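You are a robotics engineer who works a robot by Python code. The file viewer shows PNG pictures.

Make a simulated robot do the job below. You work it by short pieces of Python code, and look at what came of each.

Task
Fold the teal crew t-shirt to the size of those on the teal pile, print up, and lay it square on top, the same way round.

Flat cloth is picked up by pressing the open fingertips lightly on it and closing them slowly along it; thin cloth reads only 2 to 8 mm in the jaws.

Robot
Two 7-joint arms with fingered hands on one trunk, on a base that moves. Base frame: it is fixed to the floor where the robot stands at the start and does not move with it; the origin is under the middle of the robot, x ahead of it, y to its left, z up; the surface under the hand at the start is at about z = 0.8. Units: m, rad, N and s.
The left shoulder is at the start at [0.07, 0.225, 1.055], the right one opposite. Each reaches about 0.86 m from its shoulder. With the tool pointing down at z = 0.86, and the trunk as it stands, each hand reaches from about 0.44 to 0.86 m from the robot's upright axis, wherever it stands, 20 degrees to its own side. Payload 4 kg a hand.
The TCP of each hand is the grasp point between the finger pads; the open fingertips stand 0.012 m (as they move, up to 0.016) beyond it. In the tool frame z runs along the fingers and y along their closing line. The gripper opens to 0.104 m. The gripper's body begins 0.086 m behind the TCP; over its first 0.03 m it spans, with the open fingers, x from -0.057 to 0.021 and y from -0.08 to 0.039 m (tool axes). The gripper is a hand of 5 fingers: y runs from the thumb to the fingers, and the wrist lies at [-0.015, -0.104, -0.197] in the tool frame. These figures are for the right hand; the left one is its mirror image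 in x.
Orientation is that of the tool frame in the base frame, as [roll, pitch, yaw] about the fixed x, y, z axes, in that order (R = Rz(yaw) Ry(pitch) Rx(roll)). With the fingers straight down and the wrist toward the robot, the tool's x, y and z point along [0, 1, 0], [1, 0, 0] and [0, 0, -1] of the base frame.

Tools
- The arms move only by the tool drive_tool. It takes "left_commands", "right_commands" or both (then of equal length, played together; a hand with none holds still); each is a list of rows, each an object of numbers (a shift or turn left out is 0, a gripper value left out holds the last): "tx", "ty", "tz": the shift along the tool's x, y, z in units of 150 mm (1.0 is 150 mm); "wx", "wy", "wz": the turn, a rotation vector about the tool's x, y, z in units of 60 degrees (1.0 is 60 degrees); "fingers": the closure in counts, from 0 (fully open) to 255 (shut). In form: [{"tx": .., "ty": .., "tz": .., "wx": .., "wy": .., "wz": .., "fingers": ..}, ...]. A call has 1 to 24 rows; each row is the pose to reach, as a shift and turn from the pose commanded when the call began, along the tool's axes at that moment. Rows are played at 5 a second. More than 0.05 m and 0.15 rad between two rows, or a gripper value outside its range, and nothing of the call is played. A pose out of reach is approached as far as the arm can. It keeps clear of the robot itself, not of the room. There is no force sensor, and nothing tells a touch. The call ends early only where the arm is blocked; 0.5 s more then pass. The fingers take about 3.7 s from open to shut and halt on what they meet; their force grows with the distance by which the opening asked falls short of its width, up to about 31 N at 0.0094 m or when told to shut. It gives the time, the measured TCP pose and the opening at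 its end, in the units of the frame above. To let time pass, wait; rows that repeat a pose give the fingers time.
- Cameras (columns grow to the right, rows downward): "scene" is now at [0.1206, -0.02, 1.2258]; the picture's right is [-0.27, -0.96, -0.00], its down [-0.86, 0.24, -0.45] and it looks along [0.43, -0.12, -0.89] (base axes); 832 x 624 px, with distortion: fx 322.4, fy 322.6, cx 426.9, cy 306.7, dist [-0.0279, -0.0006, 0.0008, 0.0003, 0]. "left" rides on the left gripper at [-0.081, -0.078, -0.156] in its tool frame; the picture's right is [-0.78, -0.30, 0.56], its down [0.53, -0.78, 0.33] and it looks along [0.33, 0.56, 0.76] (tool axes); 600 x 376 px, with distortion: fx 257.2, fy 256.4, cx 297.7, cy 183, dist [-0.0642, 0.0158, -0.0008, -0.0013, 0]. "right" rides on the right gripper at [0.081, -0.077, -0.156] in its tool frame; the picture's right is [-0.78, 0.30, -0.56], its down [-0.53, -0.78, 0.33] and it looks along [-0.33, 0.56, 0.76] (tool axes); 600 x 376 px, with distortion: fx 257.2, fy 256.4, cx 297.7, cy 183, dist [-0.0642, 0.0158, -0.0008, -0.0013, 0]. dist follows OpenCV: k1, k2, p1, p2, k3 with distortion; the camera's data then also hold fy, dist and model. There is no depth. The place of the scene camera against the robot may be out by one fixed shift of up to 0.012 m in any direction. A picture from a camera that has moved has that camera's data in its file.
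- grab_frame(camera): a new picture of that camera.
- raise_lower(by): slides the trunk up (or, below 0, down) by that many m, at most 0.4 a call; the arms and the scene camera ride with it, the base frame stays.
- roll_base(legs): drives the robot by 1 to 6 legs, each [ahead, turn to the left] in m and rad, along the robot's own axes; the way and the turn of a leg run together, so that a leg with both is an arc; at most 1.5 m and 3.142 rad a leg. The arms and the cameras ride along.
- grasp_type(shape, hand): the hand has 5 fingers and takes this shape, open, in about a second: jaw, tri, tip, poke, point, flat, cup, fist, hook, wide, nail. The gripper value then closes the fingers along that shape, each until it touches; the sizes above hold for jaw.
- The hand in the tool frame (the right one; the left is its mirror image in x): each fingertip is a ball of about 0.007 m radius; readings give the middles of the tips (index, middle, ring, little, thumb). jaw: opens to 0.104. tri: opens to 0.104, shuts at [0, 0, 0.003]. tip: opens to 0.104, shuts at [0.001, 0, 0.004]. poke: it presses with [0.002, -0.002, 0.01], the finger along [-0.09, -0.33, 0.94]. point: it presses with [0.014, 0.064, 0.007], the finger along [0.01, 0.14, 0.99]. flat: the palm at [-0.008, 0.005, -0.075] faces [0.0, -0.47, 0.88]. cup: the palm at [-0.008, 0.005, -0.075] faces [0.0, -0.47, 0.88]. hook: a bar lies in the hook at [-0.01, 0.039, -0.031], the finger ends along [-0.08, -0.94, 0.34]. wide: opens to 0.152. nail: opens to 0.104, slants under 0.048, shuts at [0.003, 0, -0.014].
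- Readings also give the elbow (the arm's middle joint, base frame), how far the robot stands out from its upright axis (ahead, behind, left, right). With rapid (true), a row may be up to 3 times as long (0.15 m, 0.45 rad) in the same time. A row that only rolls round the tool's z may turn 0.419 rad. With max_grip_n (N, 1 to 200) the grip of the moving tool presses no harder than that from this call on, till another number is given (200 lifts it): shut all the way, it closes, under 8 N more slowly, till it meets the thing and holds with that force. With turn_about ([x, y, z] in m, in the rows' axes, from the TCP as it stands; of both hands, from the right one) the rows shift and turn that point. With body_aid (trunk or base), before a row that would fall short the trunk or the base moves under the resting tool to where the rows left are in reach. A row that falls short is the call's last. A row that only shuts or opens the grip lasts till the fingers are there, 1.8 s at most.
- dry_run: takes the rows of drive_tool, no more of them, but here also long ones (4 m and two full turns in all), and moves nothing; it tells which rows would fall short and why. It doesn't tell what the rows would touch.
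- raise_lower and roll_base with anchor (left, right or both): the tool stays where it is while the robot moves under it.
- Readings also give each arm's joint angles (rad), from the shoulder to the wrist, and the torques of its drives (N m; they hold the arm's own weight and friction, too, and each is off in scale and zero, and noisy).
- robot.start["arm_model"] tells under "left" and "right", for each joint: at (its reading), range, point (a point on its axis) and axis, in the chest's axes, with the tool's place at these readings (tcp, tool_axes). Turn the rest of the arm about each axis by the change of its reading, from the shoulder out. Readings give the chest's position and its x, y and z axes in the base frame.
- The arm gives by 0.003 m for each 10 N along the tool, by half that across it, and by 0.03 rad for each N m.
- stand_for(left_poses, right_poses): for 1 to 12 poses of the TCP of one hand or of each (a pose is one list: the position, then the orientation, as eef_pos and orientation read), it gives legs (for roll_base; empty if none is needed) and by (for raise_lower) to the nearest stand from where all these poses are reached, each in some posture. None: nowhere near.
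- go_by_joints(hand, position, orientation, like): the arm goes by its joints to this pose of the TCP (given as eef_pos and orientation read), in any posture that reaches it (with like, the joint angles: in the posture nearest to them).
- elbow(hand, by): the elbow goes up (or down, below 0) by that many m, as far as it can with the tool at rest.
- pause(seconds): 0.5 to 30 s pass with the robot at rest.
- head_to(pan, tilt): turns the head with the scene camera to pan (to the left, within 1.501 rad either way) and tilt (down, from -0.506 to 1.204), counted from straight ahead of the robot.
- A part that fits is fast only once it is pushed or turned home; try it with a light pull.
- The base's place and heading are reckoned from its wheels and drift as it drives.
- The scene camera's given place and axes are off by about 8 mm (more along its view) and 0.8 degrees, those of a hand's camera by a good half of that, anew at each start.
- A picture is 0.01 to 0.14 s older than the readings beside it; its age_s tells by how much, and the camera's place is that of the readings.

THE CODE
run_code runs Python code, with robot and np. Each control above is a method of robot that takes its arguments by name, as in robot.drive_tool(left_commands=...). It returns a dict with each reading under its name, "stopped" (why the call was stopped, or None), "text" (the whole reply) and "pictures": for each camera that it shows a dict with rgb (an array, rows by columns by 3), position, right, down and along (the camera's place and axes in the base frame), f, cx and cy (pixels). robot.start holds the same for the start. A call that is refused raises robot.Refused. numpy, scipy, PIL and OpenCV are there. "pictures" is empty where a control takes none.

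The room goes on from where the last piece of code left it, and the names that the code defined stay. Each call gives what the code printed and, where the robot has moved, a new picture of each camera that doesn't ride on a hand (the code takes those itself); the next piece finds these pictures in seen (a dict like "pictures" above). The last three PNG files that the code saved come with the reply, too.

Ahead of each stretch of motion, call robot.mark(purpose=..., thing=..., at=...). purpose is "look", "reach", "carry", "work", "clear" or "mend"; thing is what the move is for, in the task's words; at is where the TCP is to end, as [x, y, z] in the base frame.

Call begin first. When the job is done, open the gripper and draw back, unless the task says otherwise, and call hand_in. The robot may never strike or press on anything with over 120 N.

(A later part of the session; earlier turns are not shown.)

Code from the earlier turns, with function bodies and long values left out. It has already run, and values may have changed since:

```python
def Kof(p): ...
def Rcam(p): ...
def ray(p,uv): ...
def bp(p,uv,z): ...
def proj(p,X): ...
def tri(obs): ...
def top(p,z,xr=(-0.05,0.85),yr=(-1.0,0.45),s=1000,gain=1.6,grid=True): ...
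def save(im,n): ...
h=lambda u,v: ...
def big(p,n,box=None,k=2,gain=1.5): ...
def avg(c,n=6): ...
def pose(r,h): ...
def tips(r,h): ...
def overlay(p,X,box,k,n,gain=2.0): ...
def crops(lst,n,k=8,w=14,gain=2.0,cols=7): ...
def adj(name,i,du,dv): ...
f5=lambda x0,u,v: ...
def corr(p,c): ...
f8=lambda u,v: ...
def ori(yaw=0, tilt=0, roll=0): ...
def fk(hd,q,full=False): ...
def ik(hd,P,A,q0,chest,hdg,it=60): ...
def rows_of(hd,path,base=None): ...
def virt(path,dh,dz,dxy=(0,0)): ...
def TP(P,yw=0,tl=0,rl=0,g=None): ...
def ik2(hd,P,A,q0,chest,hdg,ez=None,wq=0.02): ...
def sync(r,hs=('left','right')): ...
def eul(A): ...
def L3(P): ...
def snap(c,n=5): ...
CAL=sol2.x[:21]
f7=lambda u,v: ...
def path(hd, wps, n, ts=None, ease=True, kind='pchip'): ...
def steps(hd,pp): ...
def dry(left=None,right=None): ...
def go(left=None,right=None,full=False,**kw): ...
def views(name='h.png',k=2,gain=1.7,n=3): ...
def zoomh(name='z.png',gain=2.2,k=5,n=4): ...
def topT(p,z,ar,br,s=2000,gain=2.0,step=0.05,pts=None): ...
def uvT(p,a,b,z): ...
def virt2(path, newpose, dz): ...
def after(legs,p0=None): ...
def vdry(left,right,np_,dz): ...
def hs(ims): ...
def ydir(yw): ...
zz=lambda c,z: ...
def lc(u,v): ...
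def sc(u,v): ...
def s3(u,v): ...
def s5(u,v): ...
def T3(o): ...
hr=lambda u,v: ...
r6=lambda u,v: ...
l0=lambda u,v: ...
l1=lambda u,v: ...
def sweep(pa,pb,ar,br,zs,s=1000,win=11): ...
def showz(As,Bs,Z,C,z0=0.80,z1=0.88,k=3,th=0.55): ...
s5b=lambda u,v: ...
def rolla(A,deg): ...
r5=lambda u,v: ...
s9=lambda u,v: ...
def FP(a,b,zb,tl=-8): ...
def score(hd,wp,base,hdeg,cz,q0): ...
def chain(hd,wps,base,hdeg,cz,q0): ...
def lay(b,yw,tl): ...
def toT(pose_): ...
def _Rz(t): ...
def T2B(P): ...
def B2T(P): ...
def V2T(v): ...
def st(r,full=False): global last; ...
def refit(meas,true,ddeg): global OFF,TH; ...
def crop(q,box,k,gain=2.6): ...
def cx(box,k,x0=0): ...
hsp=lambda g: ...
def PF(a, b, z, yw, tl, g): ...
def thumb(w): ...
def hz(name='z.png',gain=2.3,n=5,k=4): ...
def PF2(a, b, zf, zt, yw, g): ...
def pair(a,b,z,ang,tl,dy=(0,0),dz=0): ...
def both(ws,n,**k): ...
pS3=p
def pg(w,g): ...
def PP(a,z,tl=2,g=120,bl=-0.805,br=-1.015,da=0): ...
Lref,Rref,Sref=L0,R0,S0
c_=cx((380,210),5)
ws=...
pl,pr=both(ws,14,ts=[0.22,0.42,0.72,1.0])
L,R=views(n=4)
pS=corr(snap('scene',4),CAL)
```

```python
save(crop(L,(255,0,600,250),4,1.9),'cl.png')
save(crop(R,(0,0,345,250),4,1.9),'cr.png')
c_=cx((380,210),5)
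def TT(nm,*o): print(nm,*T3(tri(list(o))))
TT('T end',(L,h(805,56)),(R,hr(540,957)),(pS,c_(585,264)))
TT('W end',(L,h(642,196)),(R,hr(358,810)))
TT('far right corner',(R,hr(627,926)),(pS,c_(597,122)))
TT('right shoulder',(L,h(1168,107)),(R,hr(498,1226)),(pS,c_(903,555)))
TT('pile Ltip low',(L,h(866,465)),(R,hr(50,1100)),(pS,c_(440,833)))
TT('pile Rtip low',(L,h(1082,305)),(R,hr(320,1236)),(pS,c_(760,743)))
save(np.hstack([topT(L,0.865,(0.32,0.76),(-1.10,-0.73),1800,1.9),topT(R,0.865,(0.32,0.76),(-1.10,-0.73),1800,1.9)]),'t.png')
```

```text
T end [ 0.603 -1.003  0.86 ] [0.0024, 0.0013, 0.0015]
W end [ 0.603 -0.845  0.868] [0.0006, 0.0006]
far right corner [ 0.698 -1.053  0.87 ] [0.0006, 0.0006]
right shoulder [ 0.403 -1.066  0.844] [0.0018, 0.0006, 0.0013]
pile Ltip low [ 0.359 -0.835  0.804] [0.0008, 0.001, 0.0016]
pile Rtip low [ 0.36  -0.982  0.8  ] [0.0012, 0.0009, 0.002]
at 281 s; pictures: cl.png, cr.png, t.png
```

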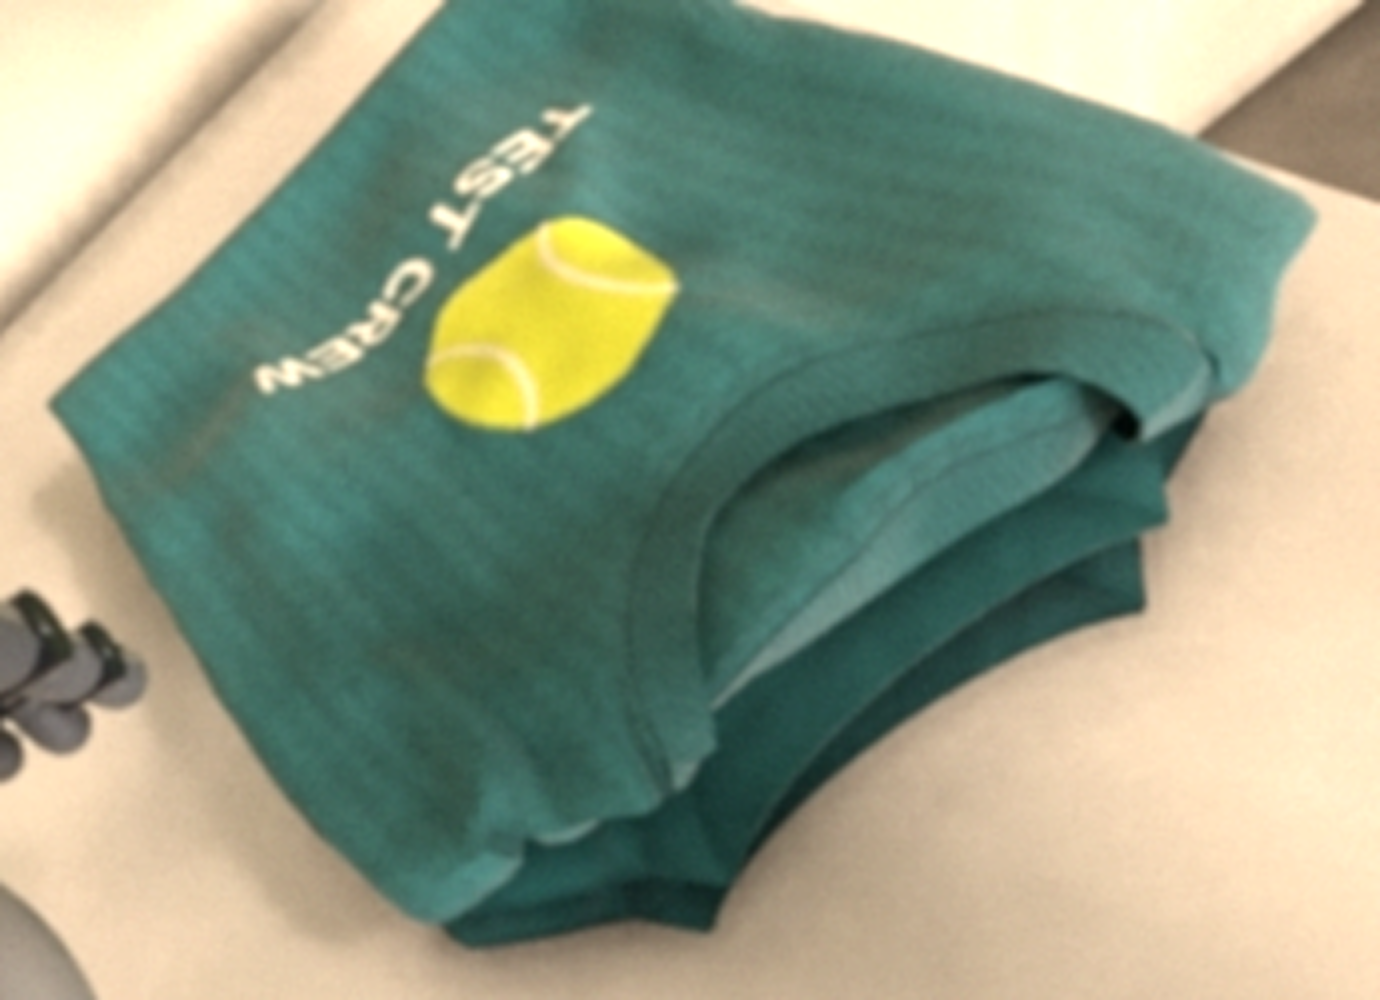

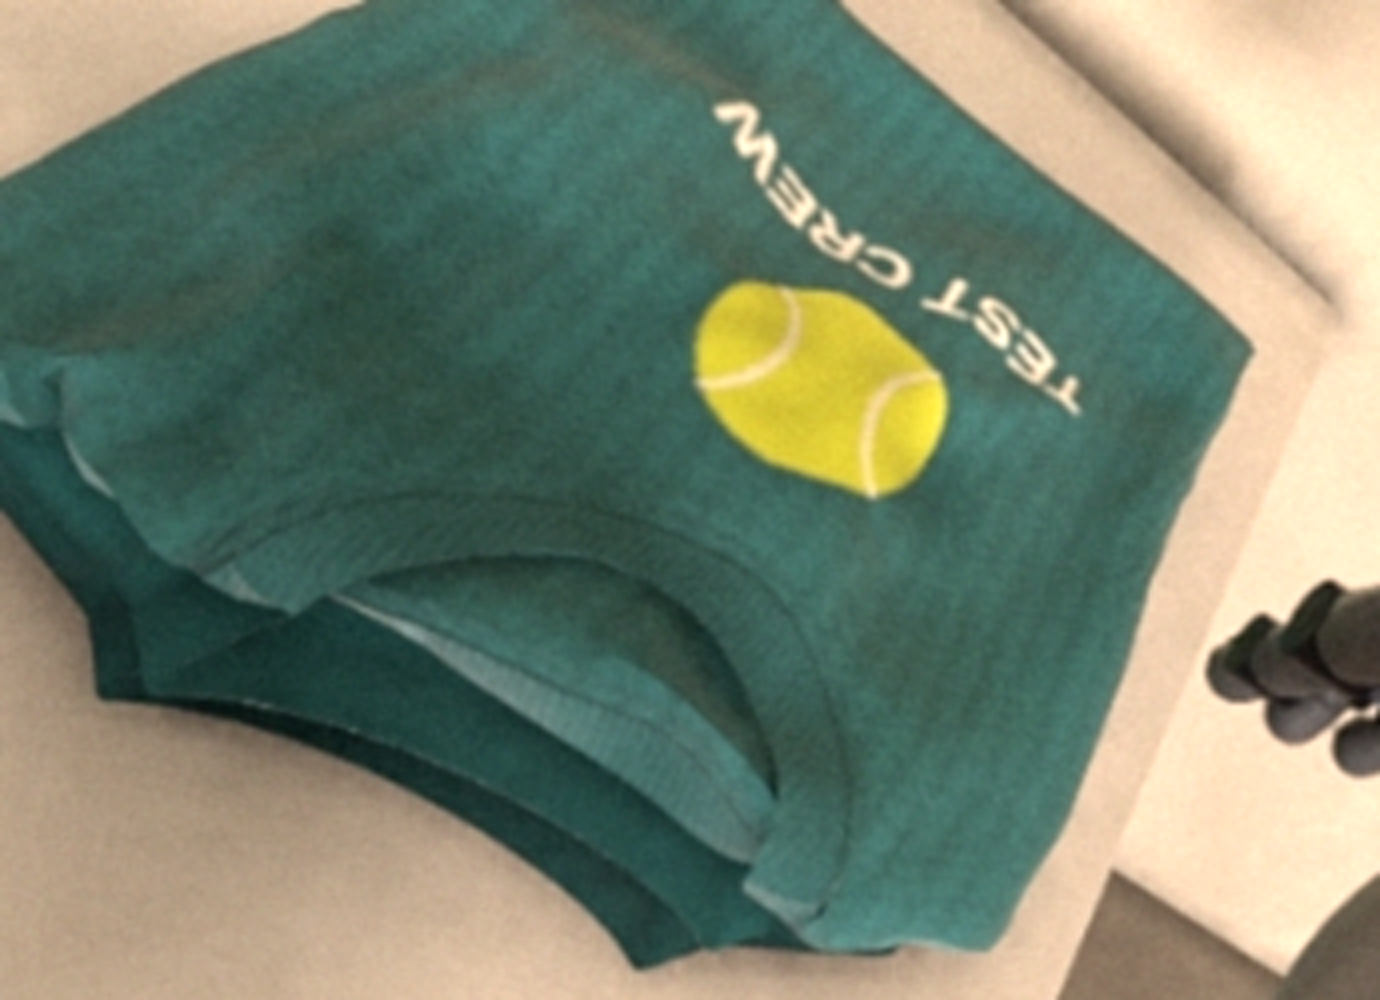

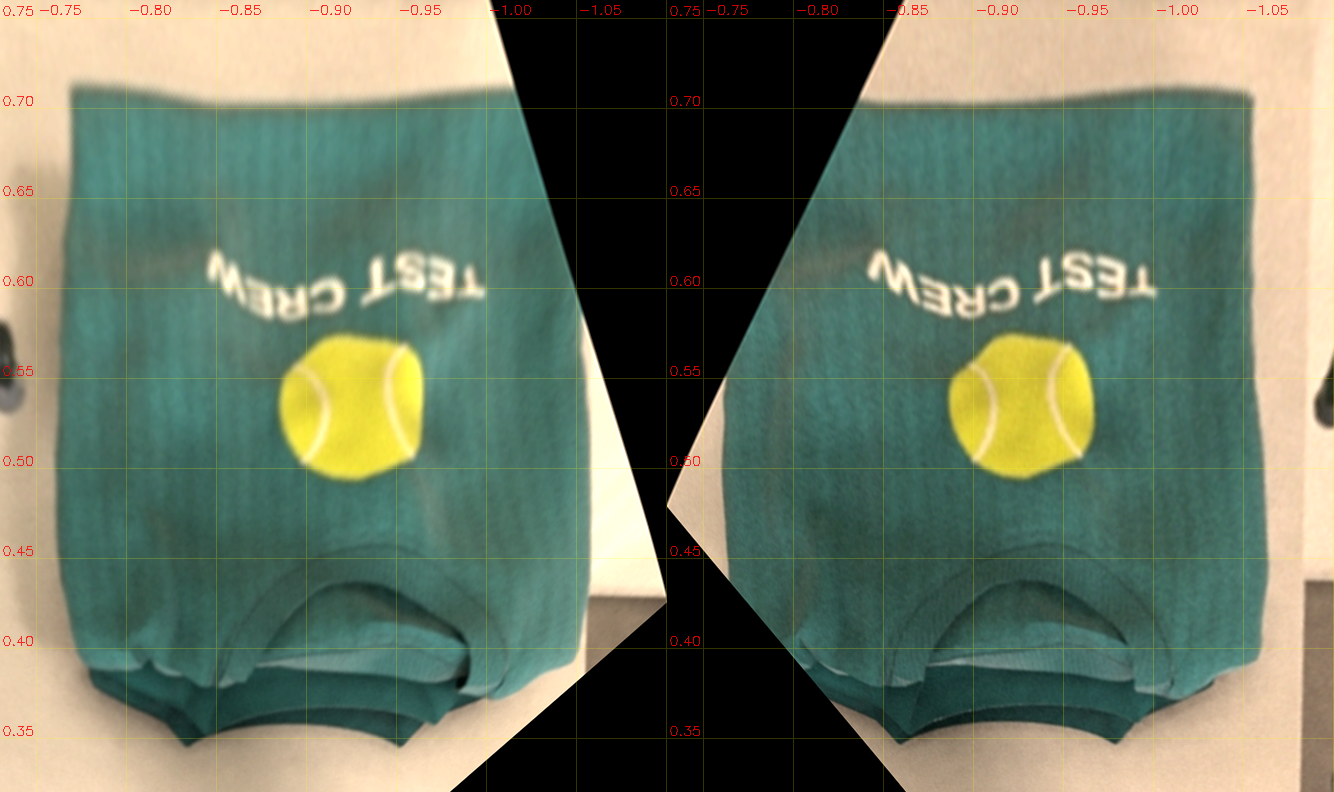

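```python
La=corr(snap('left',16),CAL); Ra=corr(snap('right',16),CAL)
o=sweep(La,Ra,(0.33,0.74),(-1.08,-0.74),np.arange(0.80,0.91,0.002),win=19)
save(showz(*o,z0=0.82,z1=0.90,th=0.5),'z.png')
```

```text
at 284 s; pictures: z.png
```

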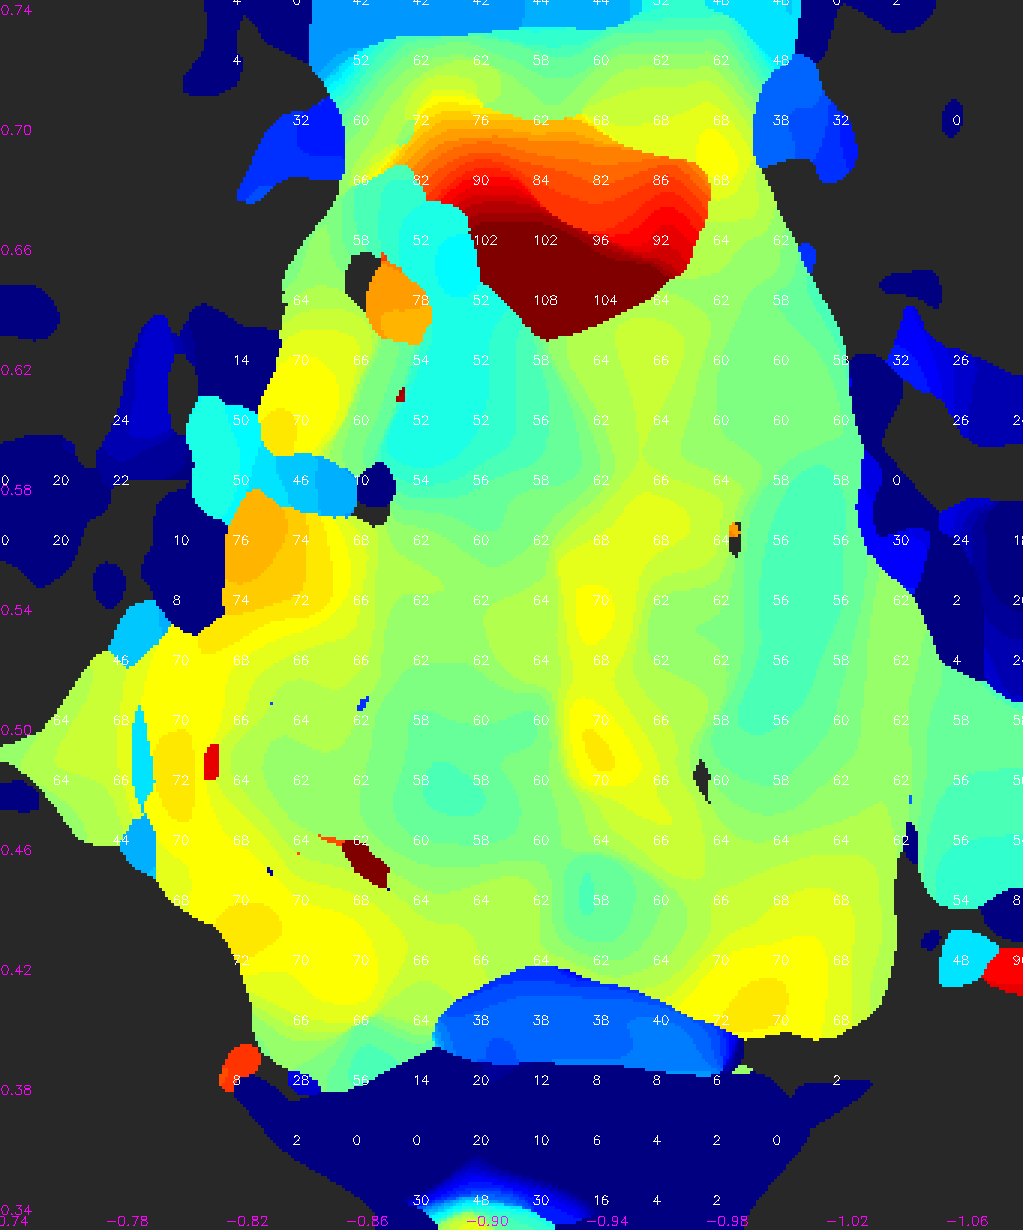

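```python
pl,pr=both([(TP((0.28,-0.56,1.0),-8,8,g=0),TP((0.25,-1.08,1.0),-5,8,g=0))],9)
dry(pl,pr)
d=robot.dry_run(left_commands=rows_of('left',pl),right_commands=rows_of('right',pr))
if 'every row is in reach' in d['text']:
    robot.mark(purpose='clear',thing='teal crew t-shirt',at=[float(x) for x in T2B((0.25,-1.08,1.0))])
    r=go(pl,pr)
    pS=corr(snap('scene',6),CAL)
    save(crop(pS,(380,210,600,400),5,2.2),'c.png')
    save(np.hstack([topT(pS,0.862,(0.30,0.76),(-1.11,-0.72),1700,2.2),topT(pS3,0.835,(0.30,0.76),(-1.11,-0.72),1700,2.2)]),'t.png')
```

```text
left hand would fall short: row 6, 7, 8, 9 (row 6: joint 4 at its end (1 is at the shoulder); short by 0.027 m and 0.017 rad; the last pose is in reach with the trunk moved by 0.2 m; with body_aid the robot looks for a place from which the rows are in reach)
left max step [0.03  0.017]
right max step [0.017 0.021]
at 286 s; pictures: scene
```

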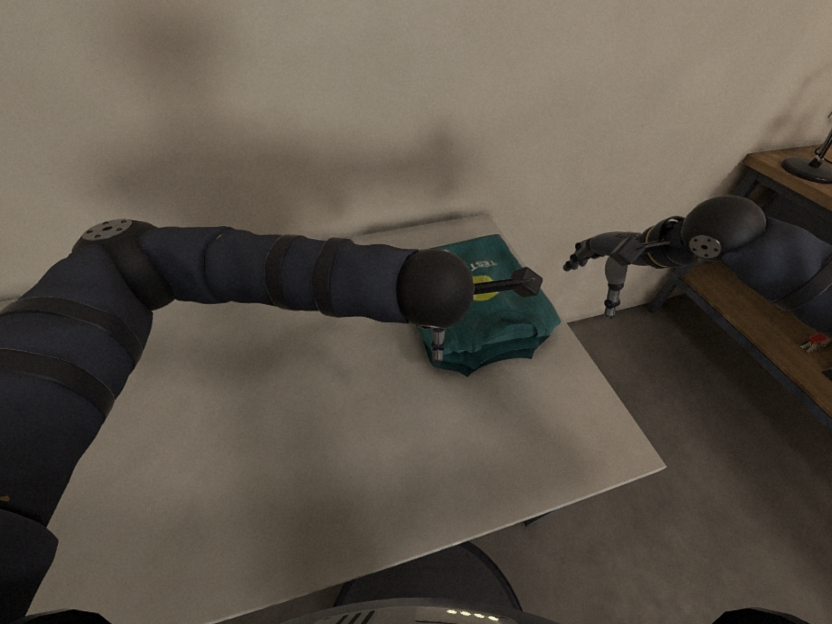

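```python
for tgt in [((0.40,-0.54,1.0),-15,1),((0.43,-0.54,1.0),-15,1),((0.46,-0.54,1.0),-15,5)]:
    pl,pr=both([(TP(*tgt,g=0),TP((0.27,-1.10,1.01),-10,3,g=0))],9)
    d=robot.dry_run(left_commands=rows_of('left',pl),right_commands=rows_of('right',pr))
    ok='every row is in reach' in d['text']; print(tgt,ok)
    if ok: break
if ok:
    robot.mark(purpose='clear',thing='teal crew t-shirt',at=[float(x) for x in T2B((0.27,-1.10,1.01))])
    r=go(pl,pr)
    pS=corr(snap('scene',6),CAL)
    save(crop(pS,(380,210,600,400),5,2.2),'c.png')
    save(np.hstack([topT(pS,0.862,(0.30,0.76),(-1.11,-0.72),1700,2.2),topT(pS3,0.835,(0.30,0.76),(-1.11,-0.72),1700,2.2)]),'t.png')
else: print(d['text'])
```

```text
((0.4, -0.54, 1.0), -15, 1) True
t 289.8 stopped None base (array([-0.066, -0.614]), np.float64(-16.6)) chest z 1.2177
  left T [ 0.3995 -0.5399  0.9988] err [-0.5  0.1 -1.2] [ 0.001 -0.006 -0.   ] w 0.0979 elbow [ 0.3  -0.19  1.2 ] q [1.48, 1.124, -1.578, 2.473, 0.815, -1.433, 1.428]
  right T [ 0.2691 -1.0997  1.0089] err [-0.9  0.3 -1.1] [0.002 0.001 0.001] w 0.0984 elbow [-0.15 -1.17  1.22] q [0.894, 1.609, -0.969, 2.197, 1.155, -0.897, 0.637]
at 290 s; pictures: scene, c.png, t.png
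```

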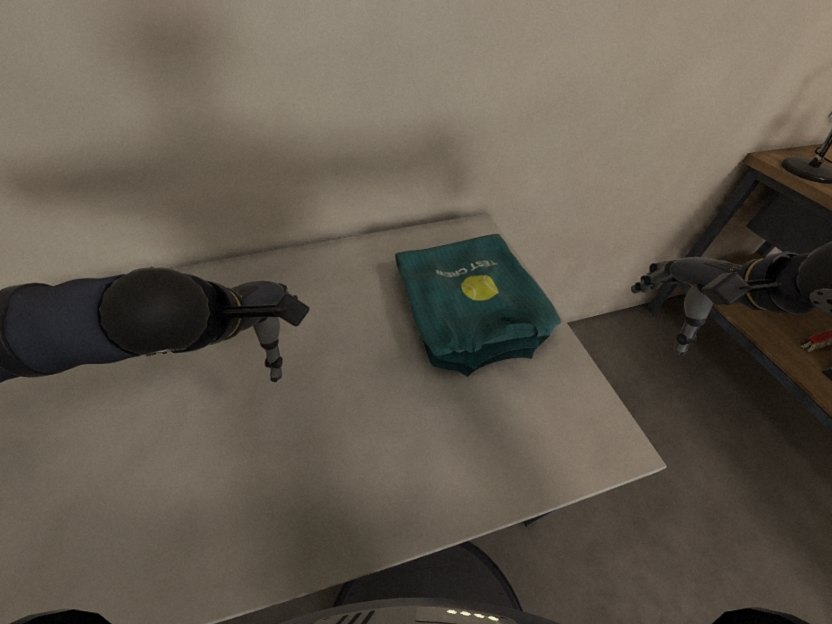

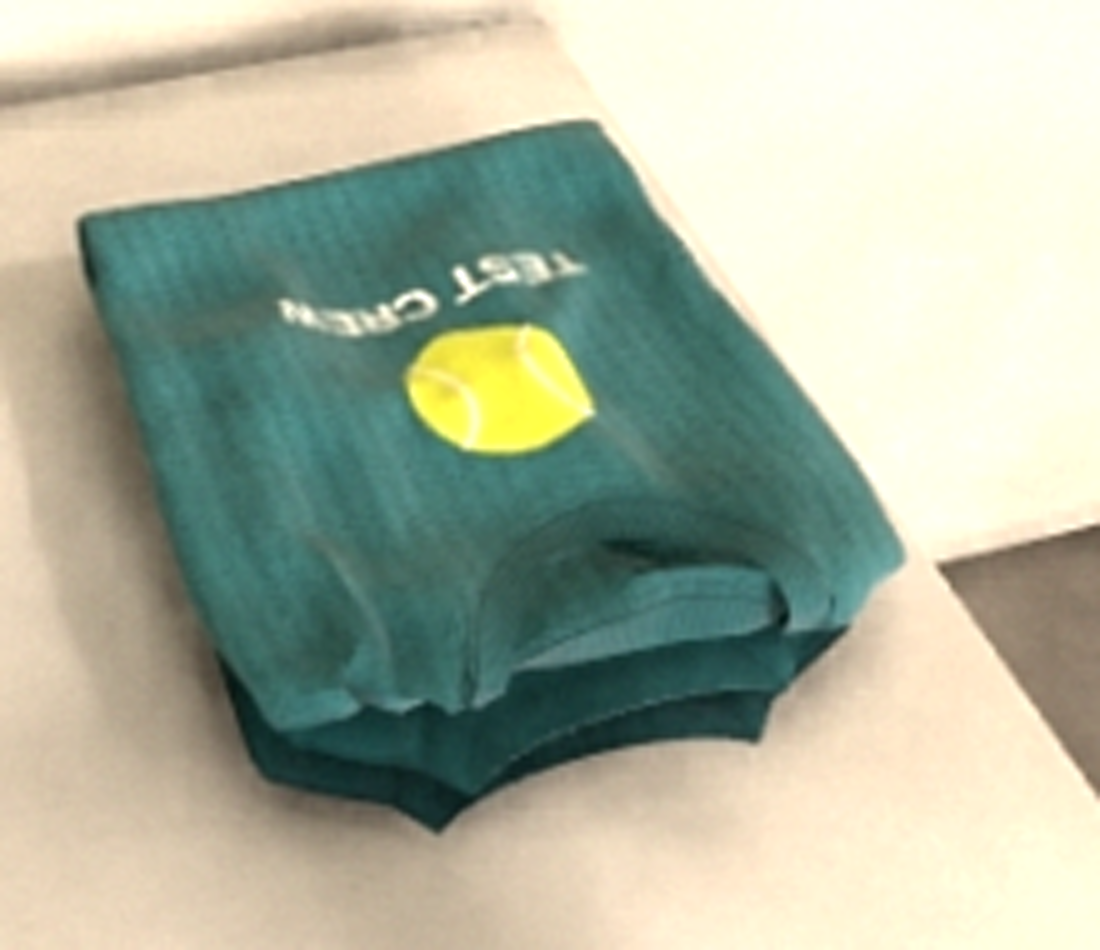

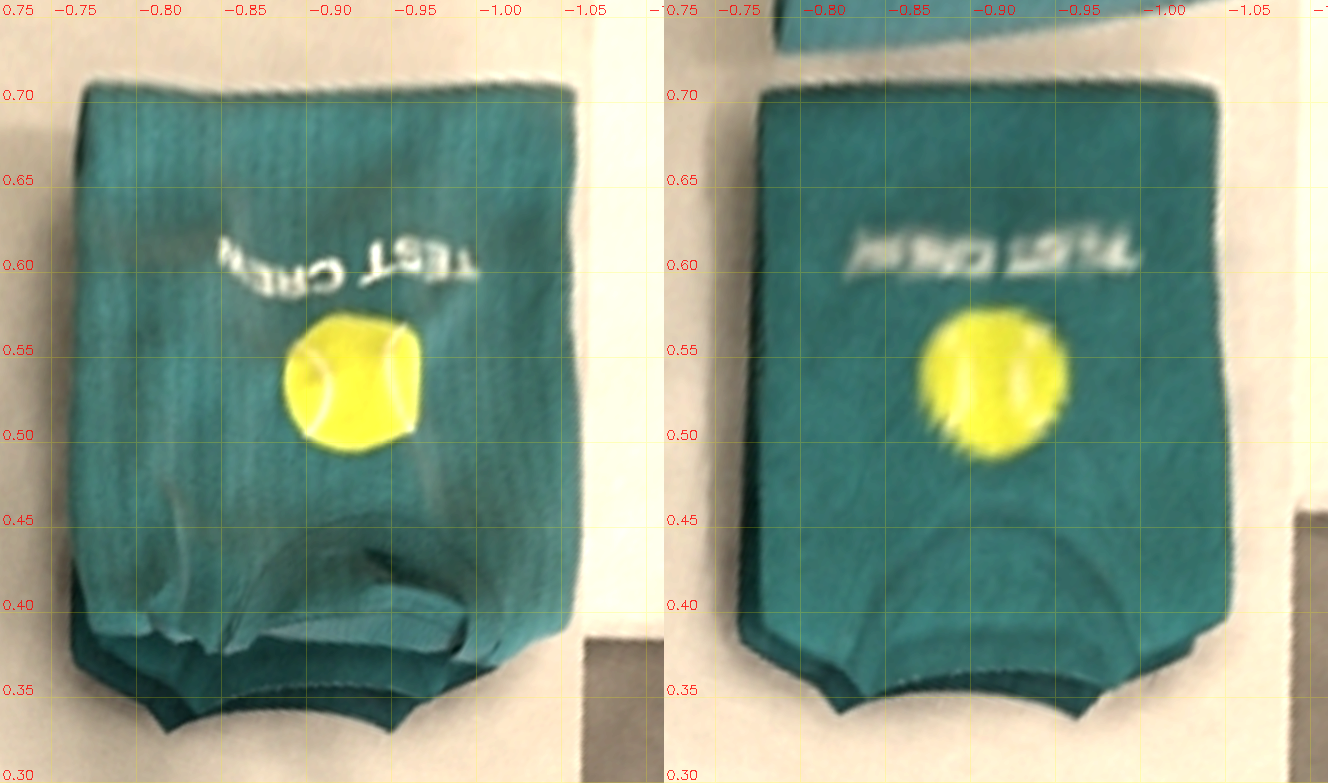

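```python
L,R=views(n=4)
```

```text
at 292 s; pictures: h.png
```

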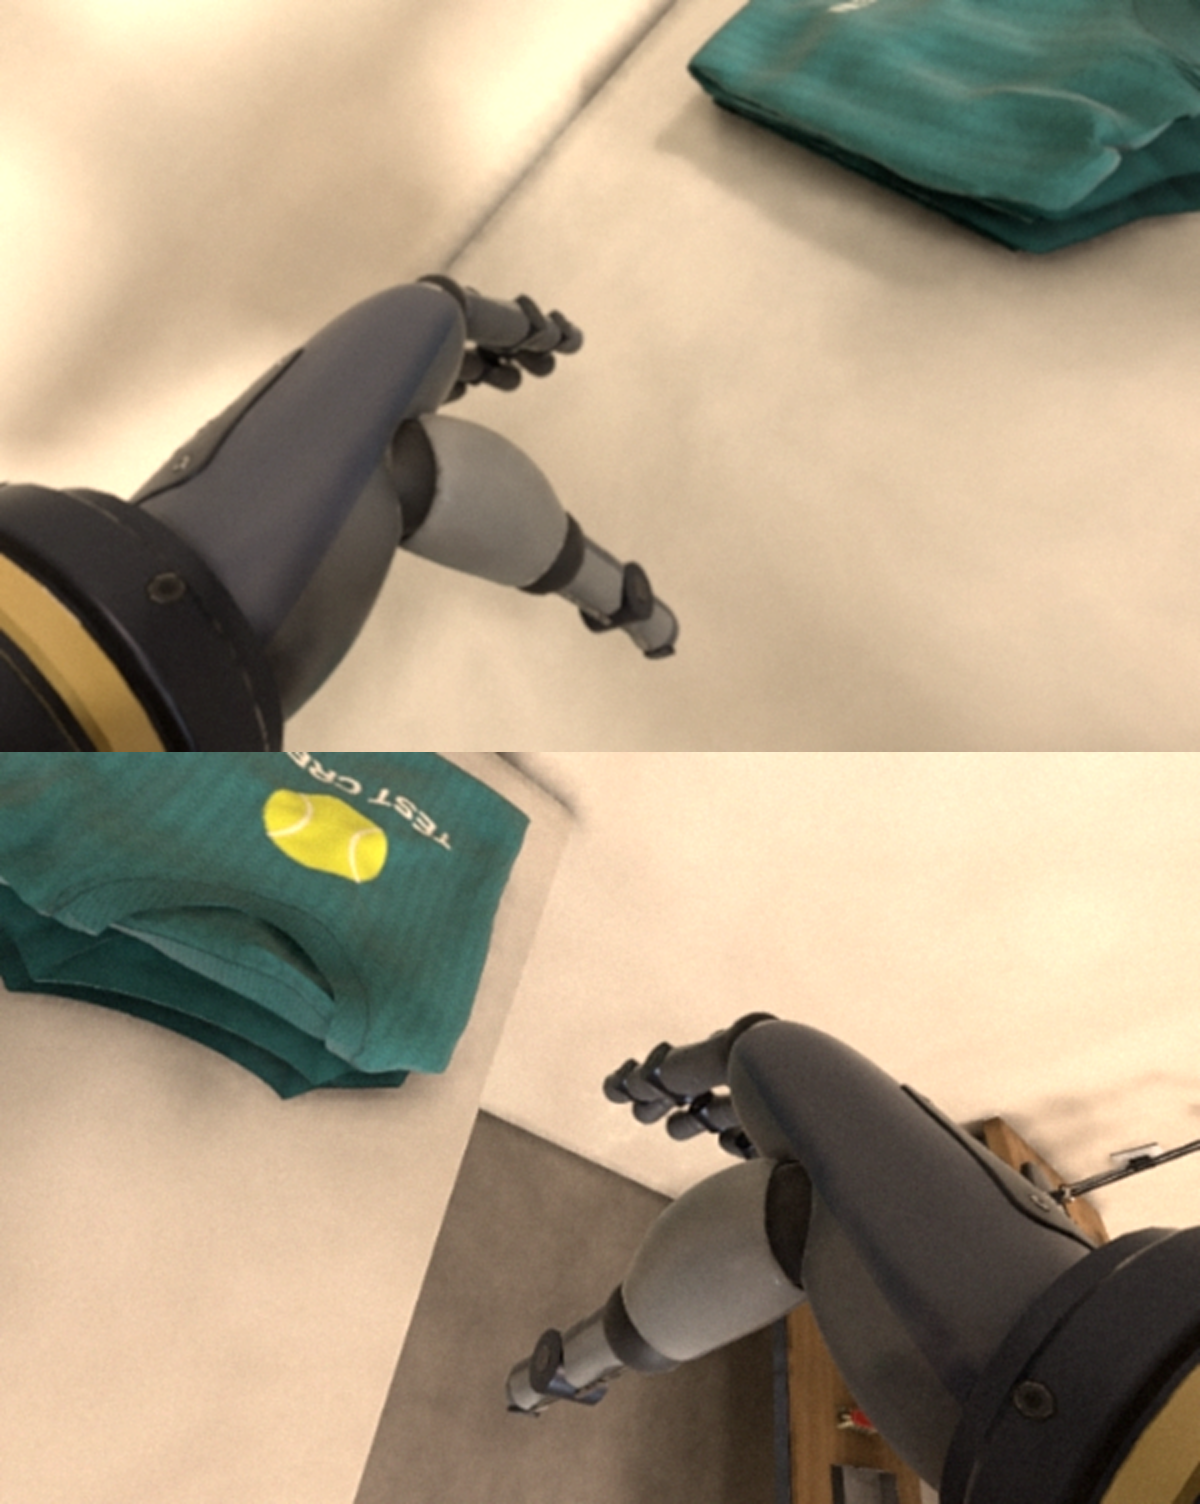

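Request:
hand_in()

```text
Handed in.
```

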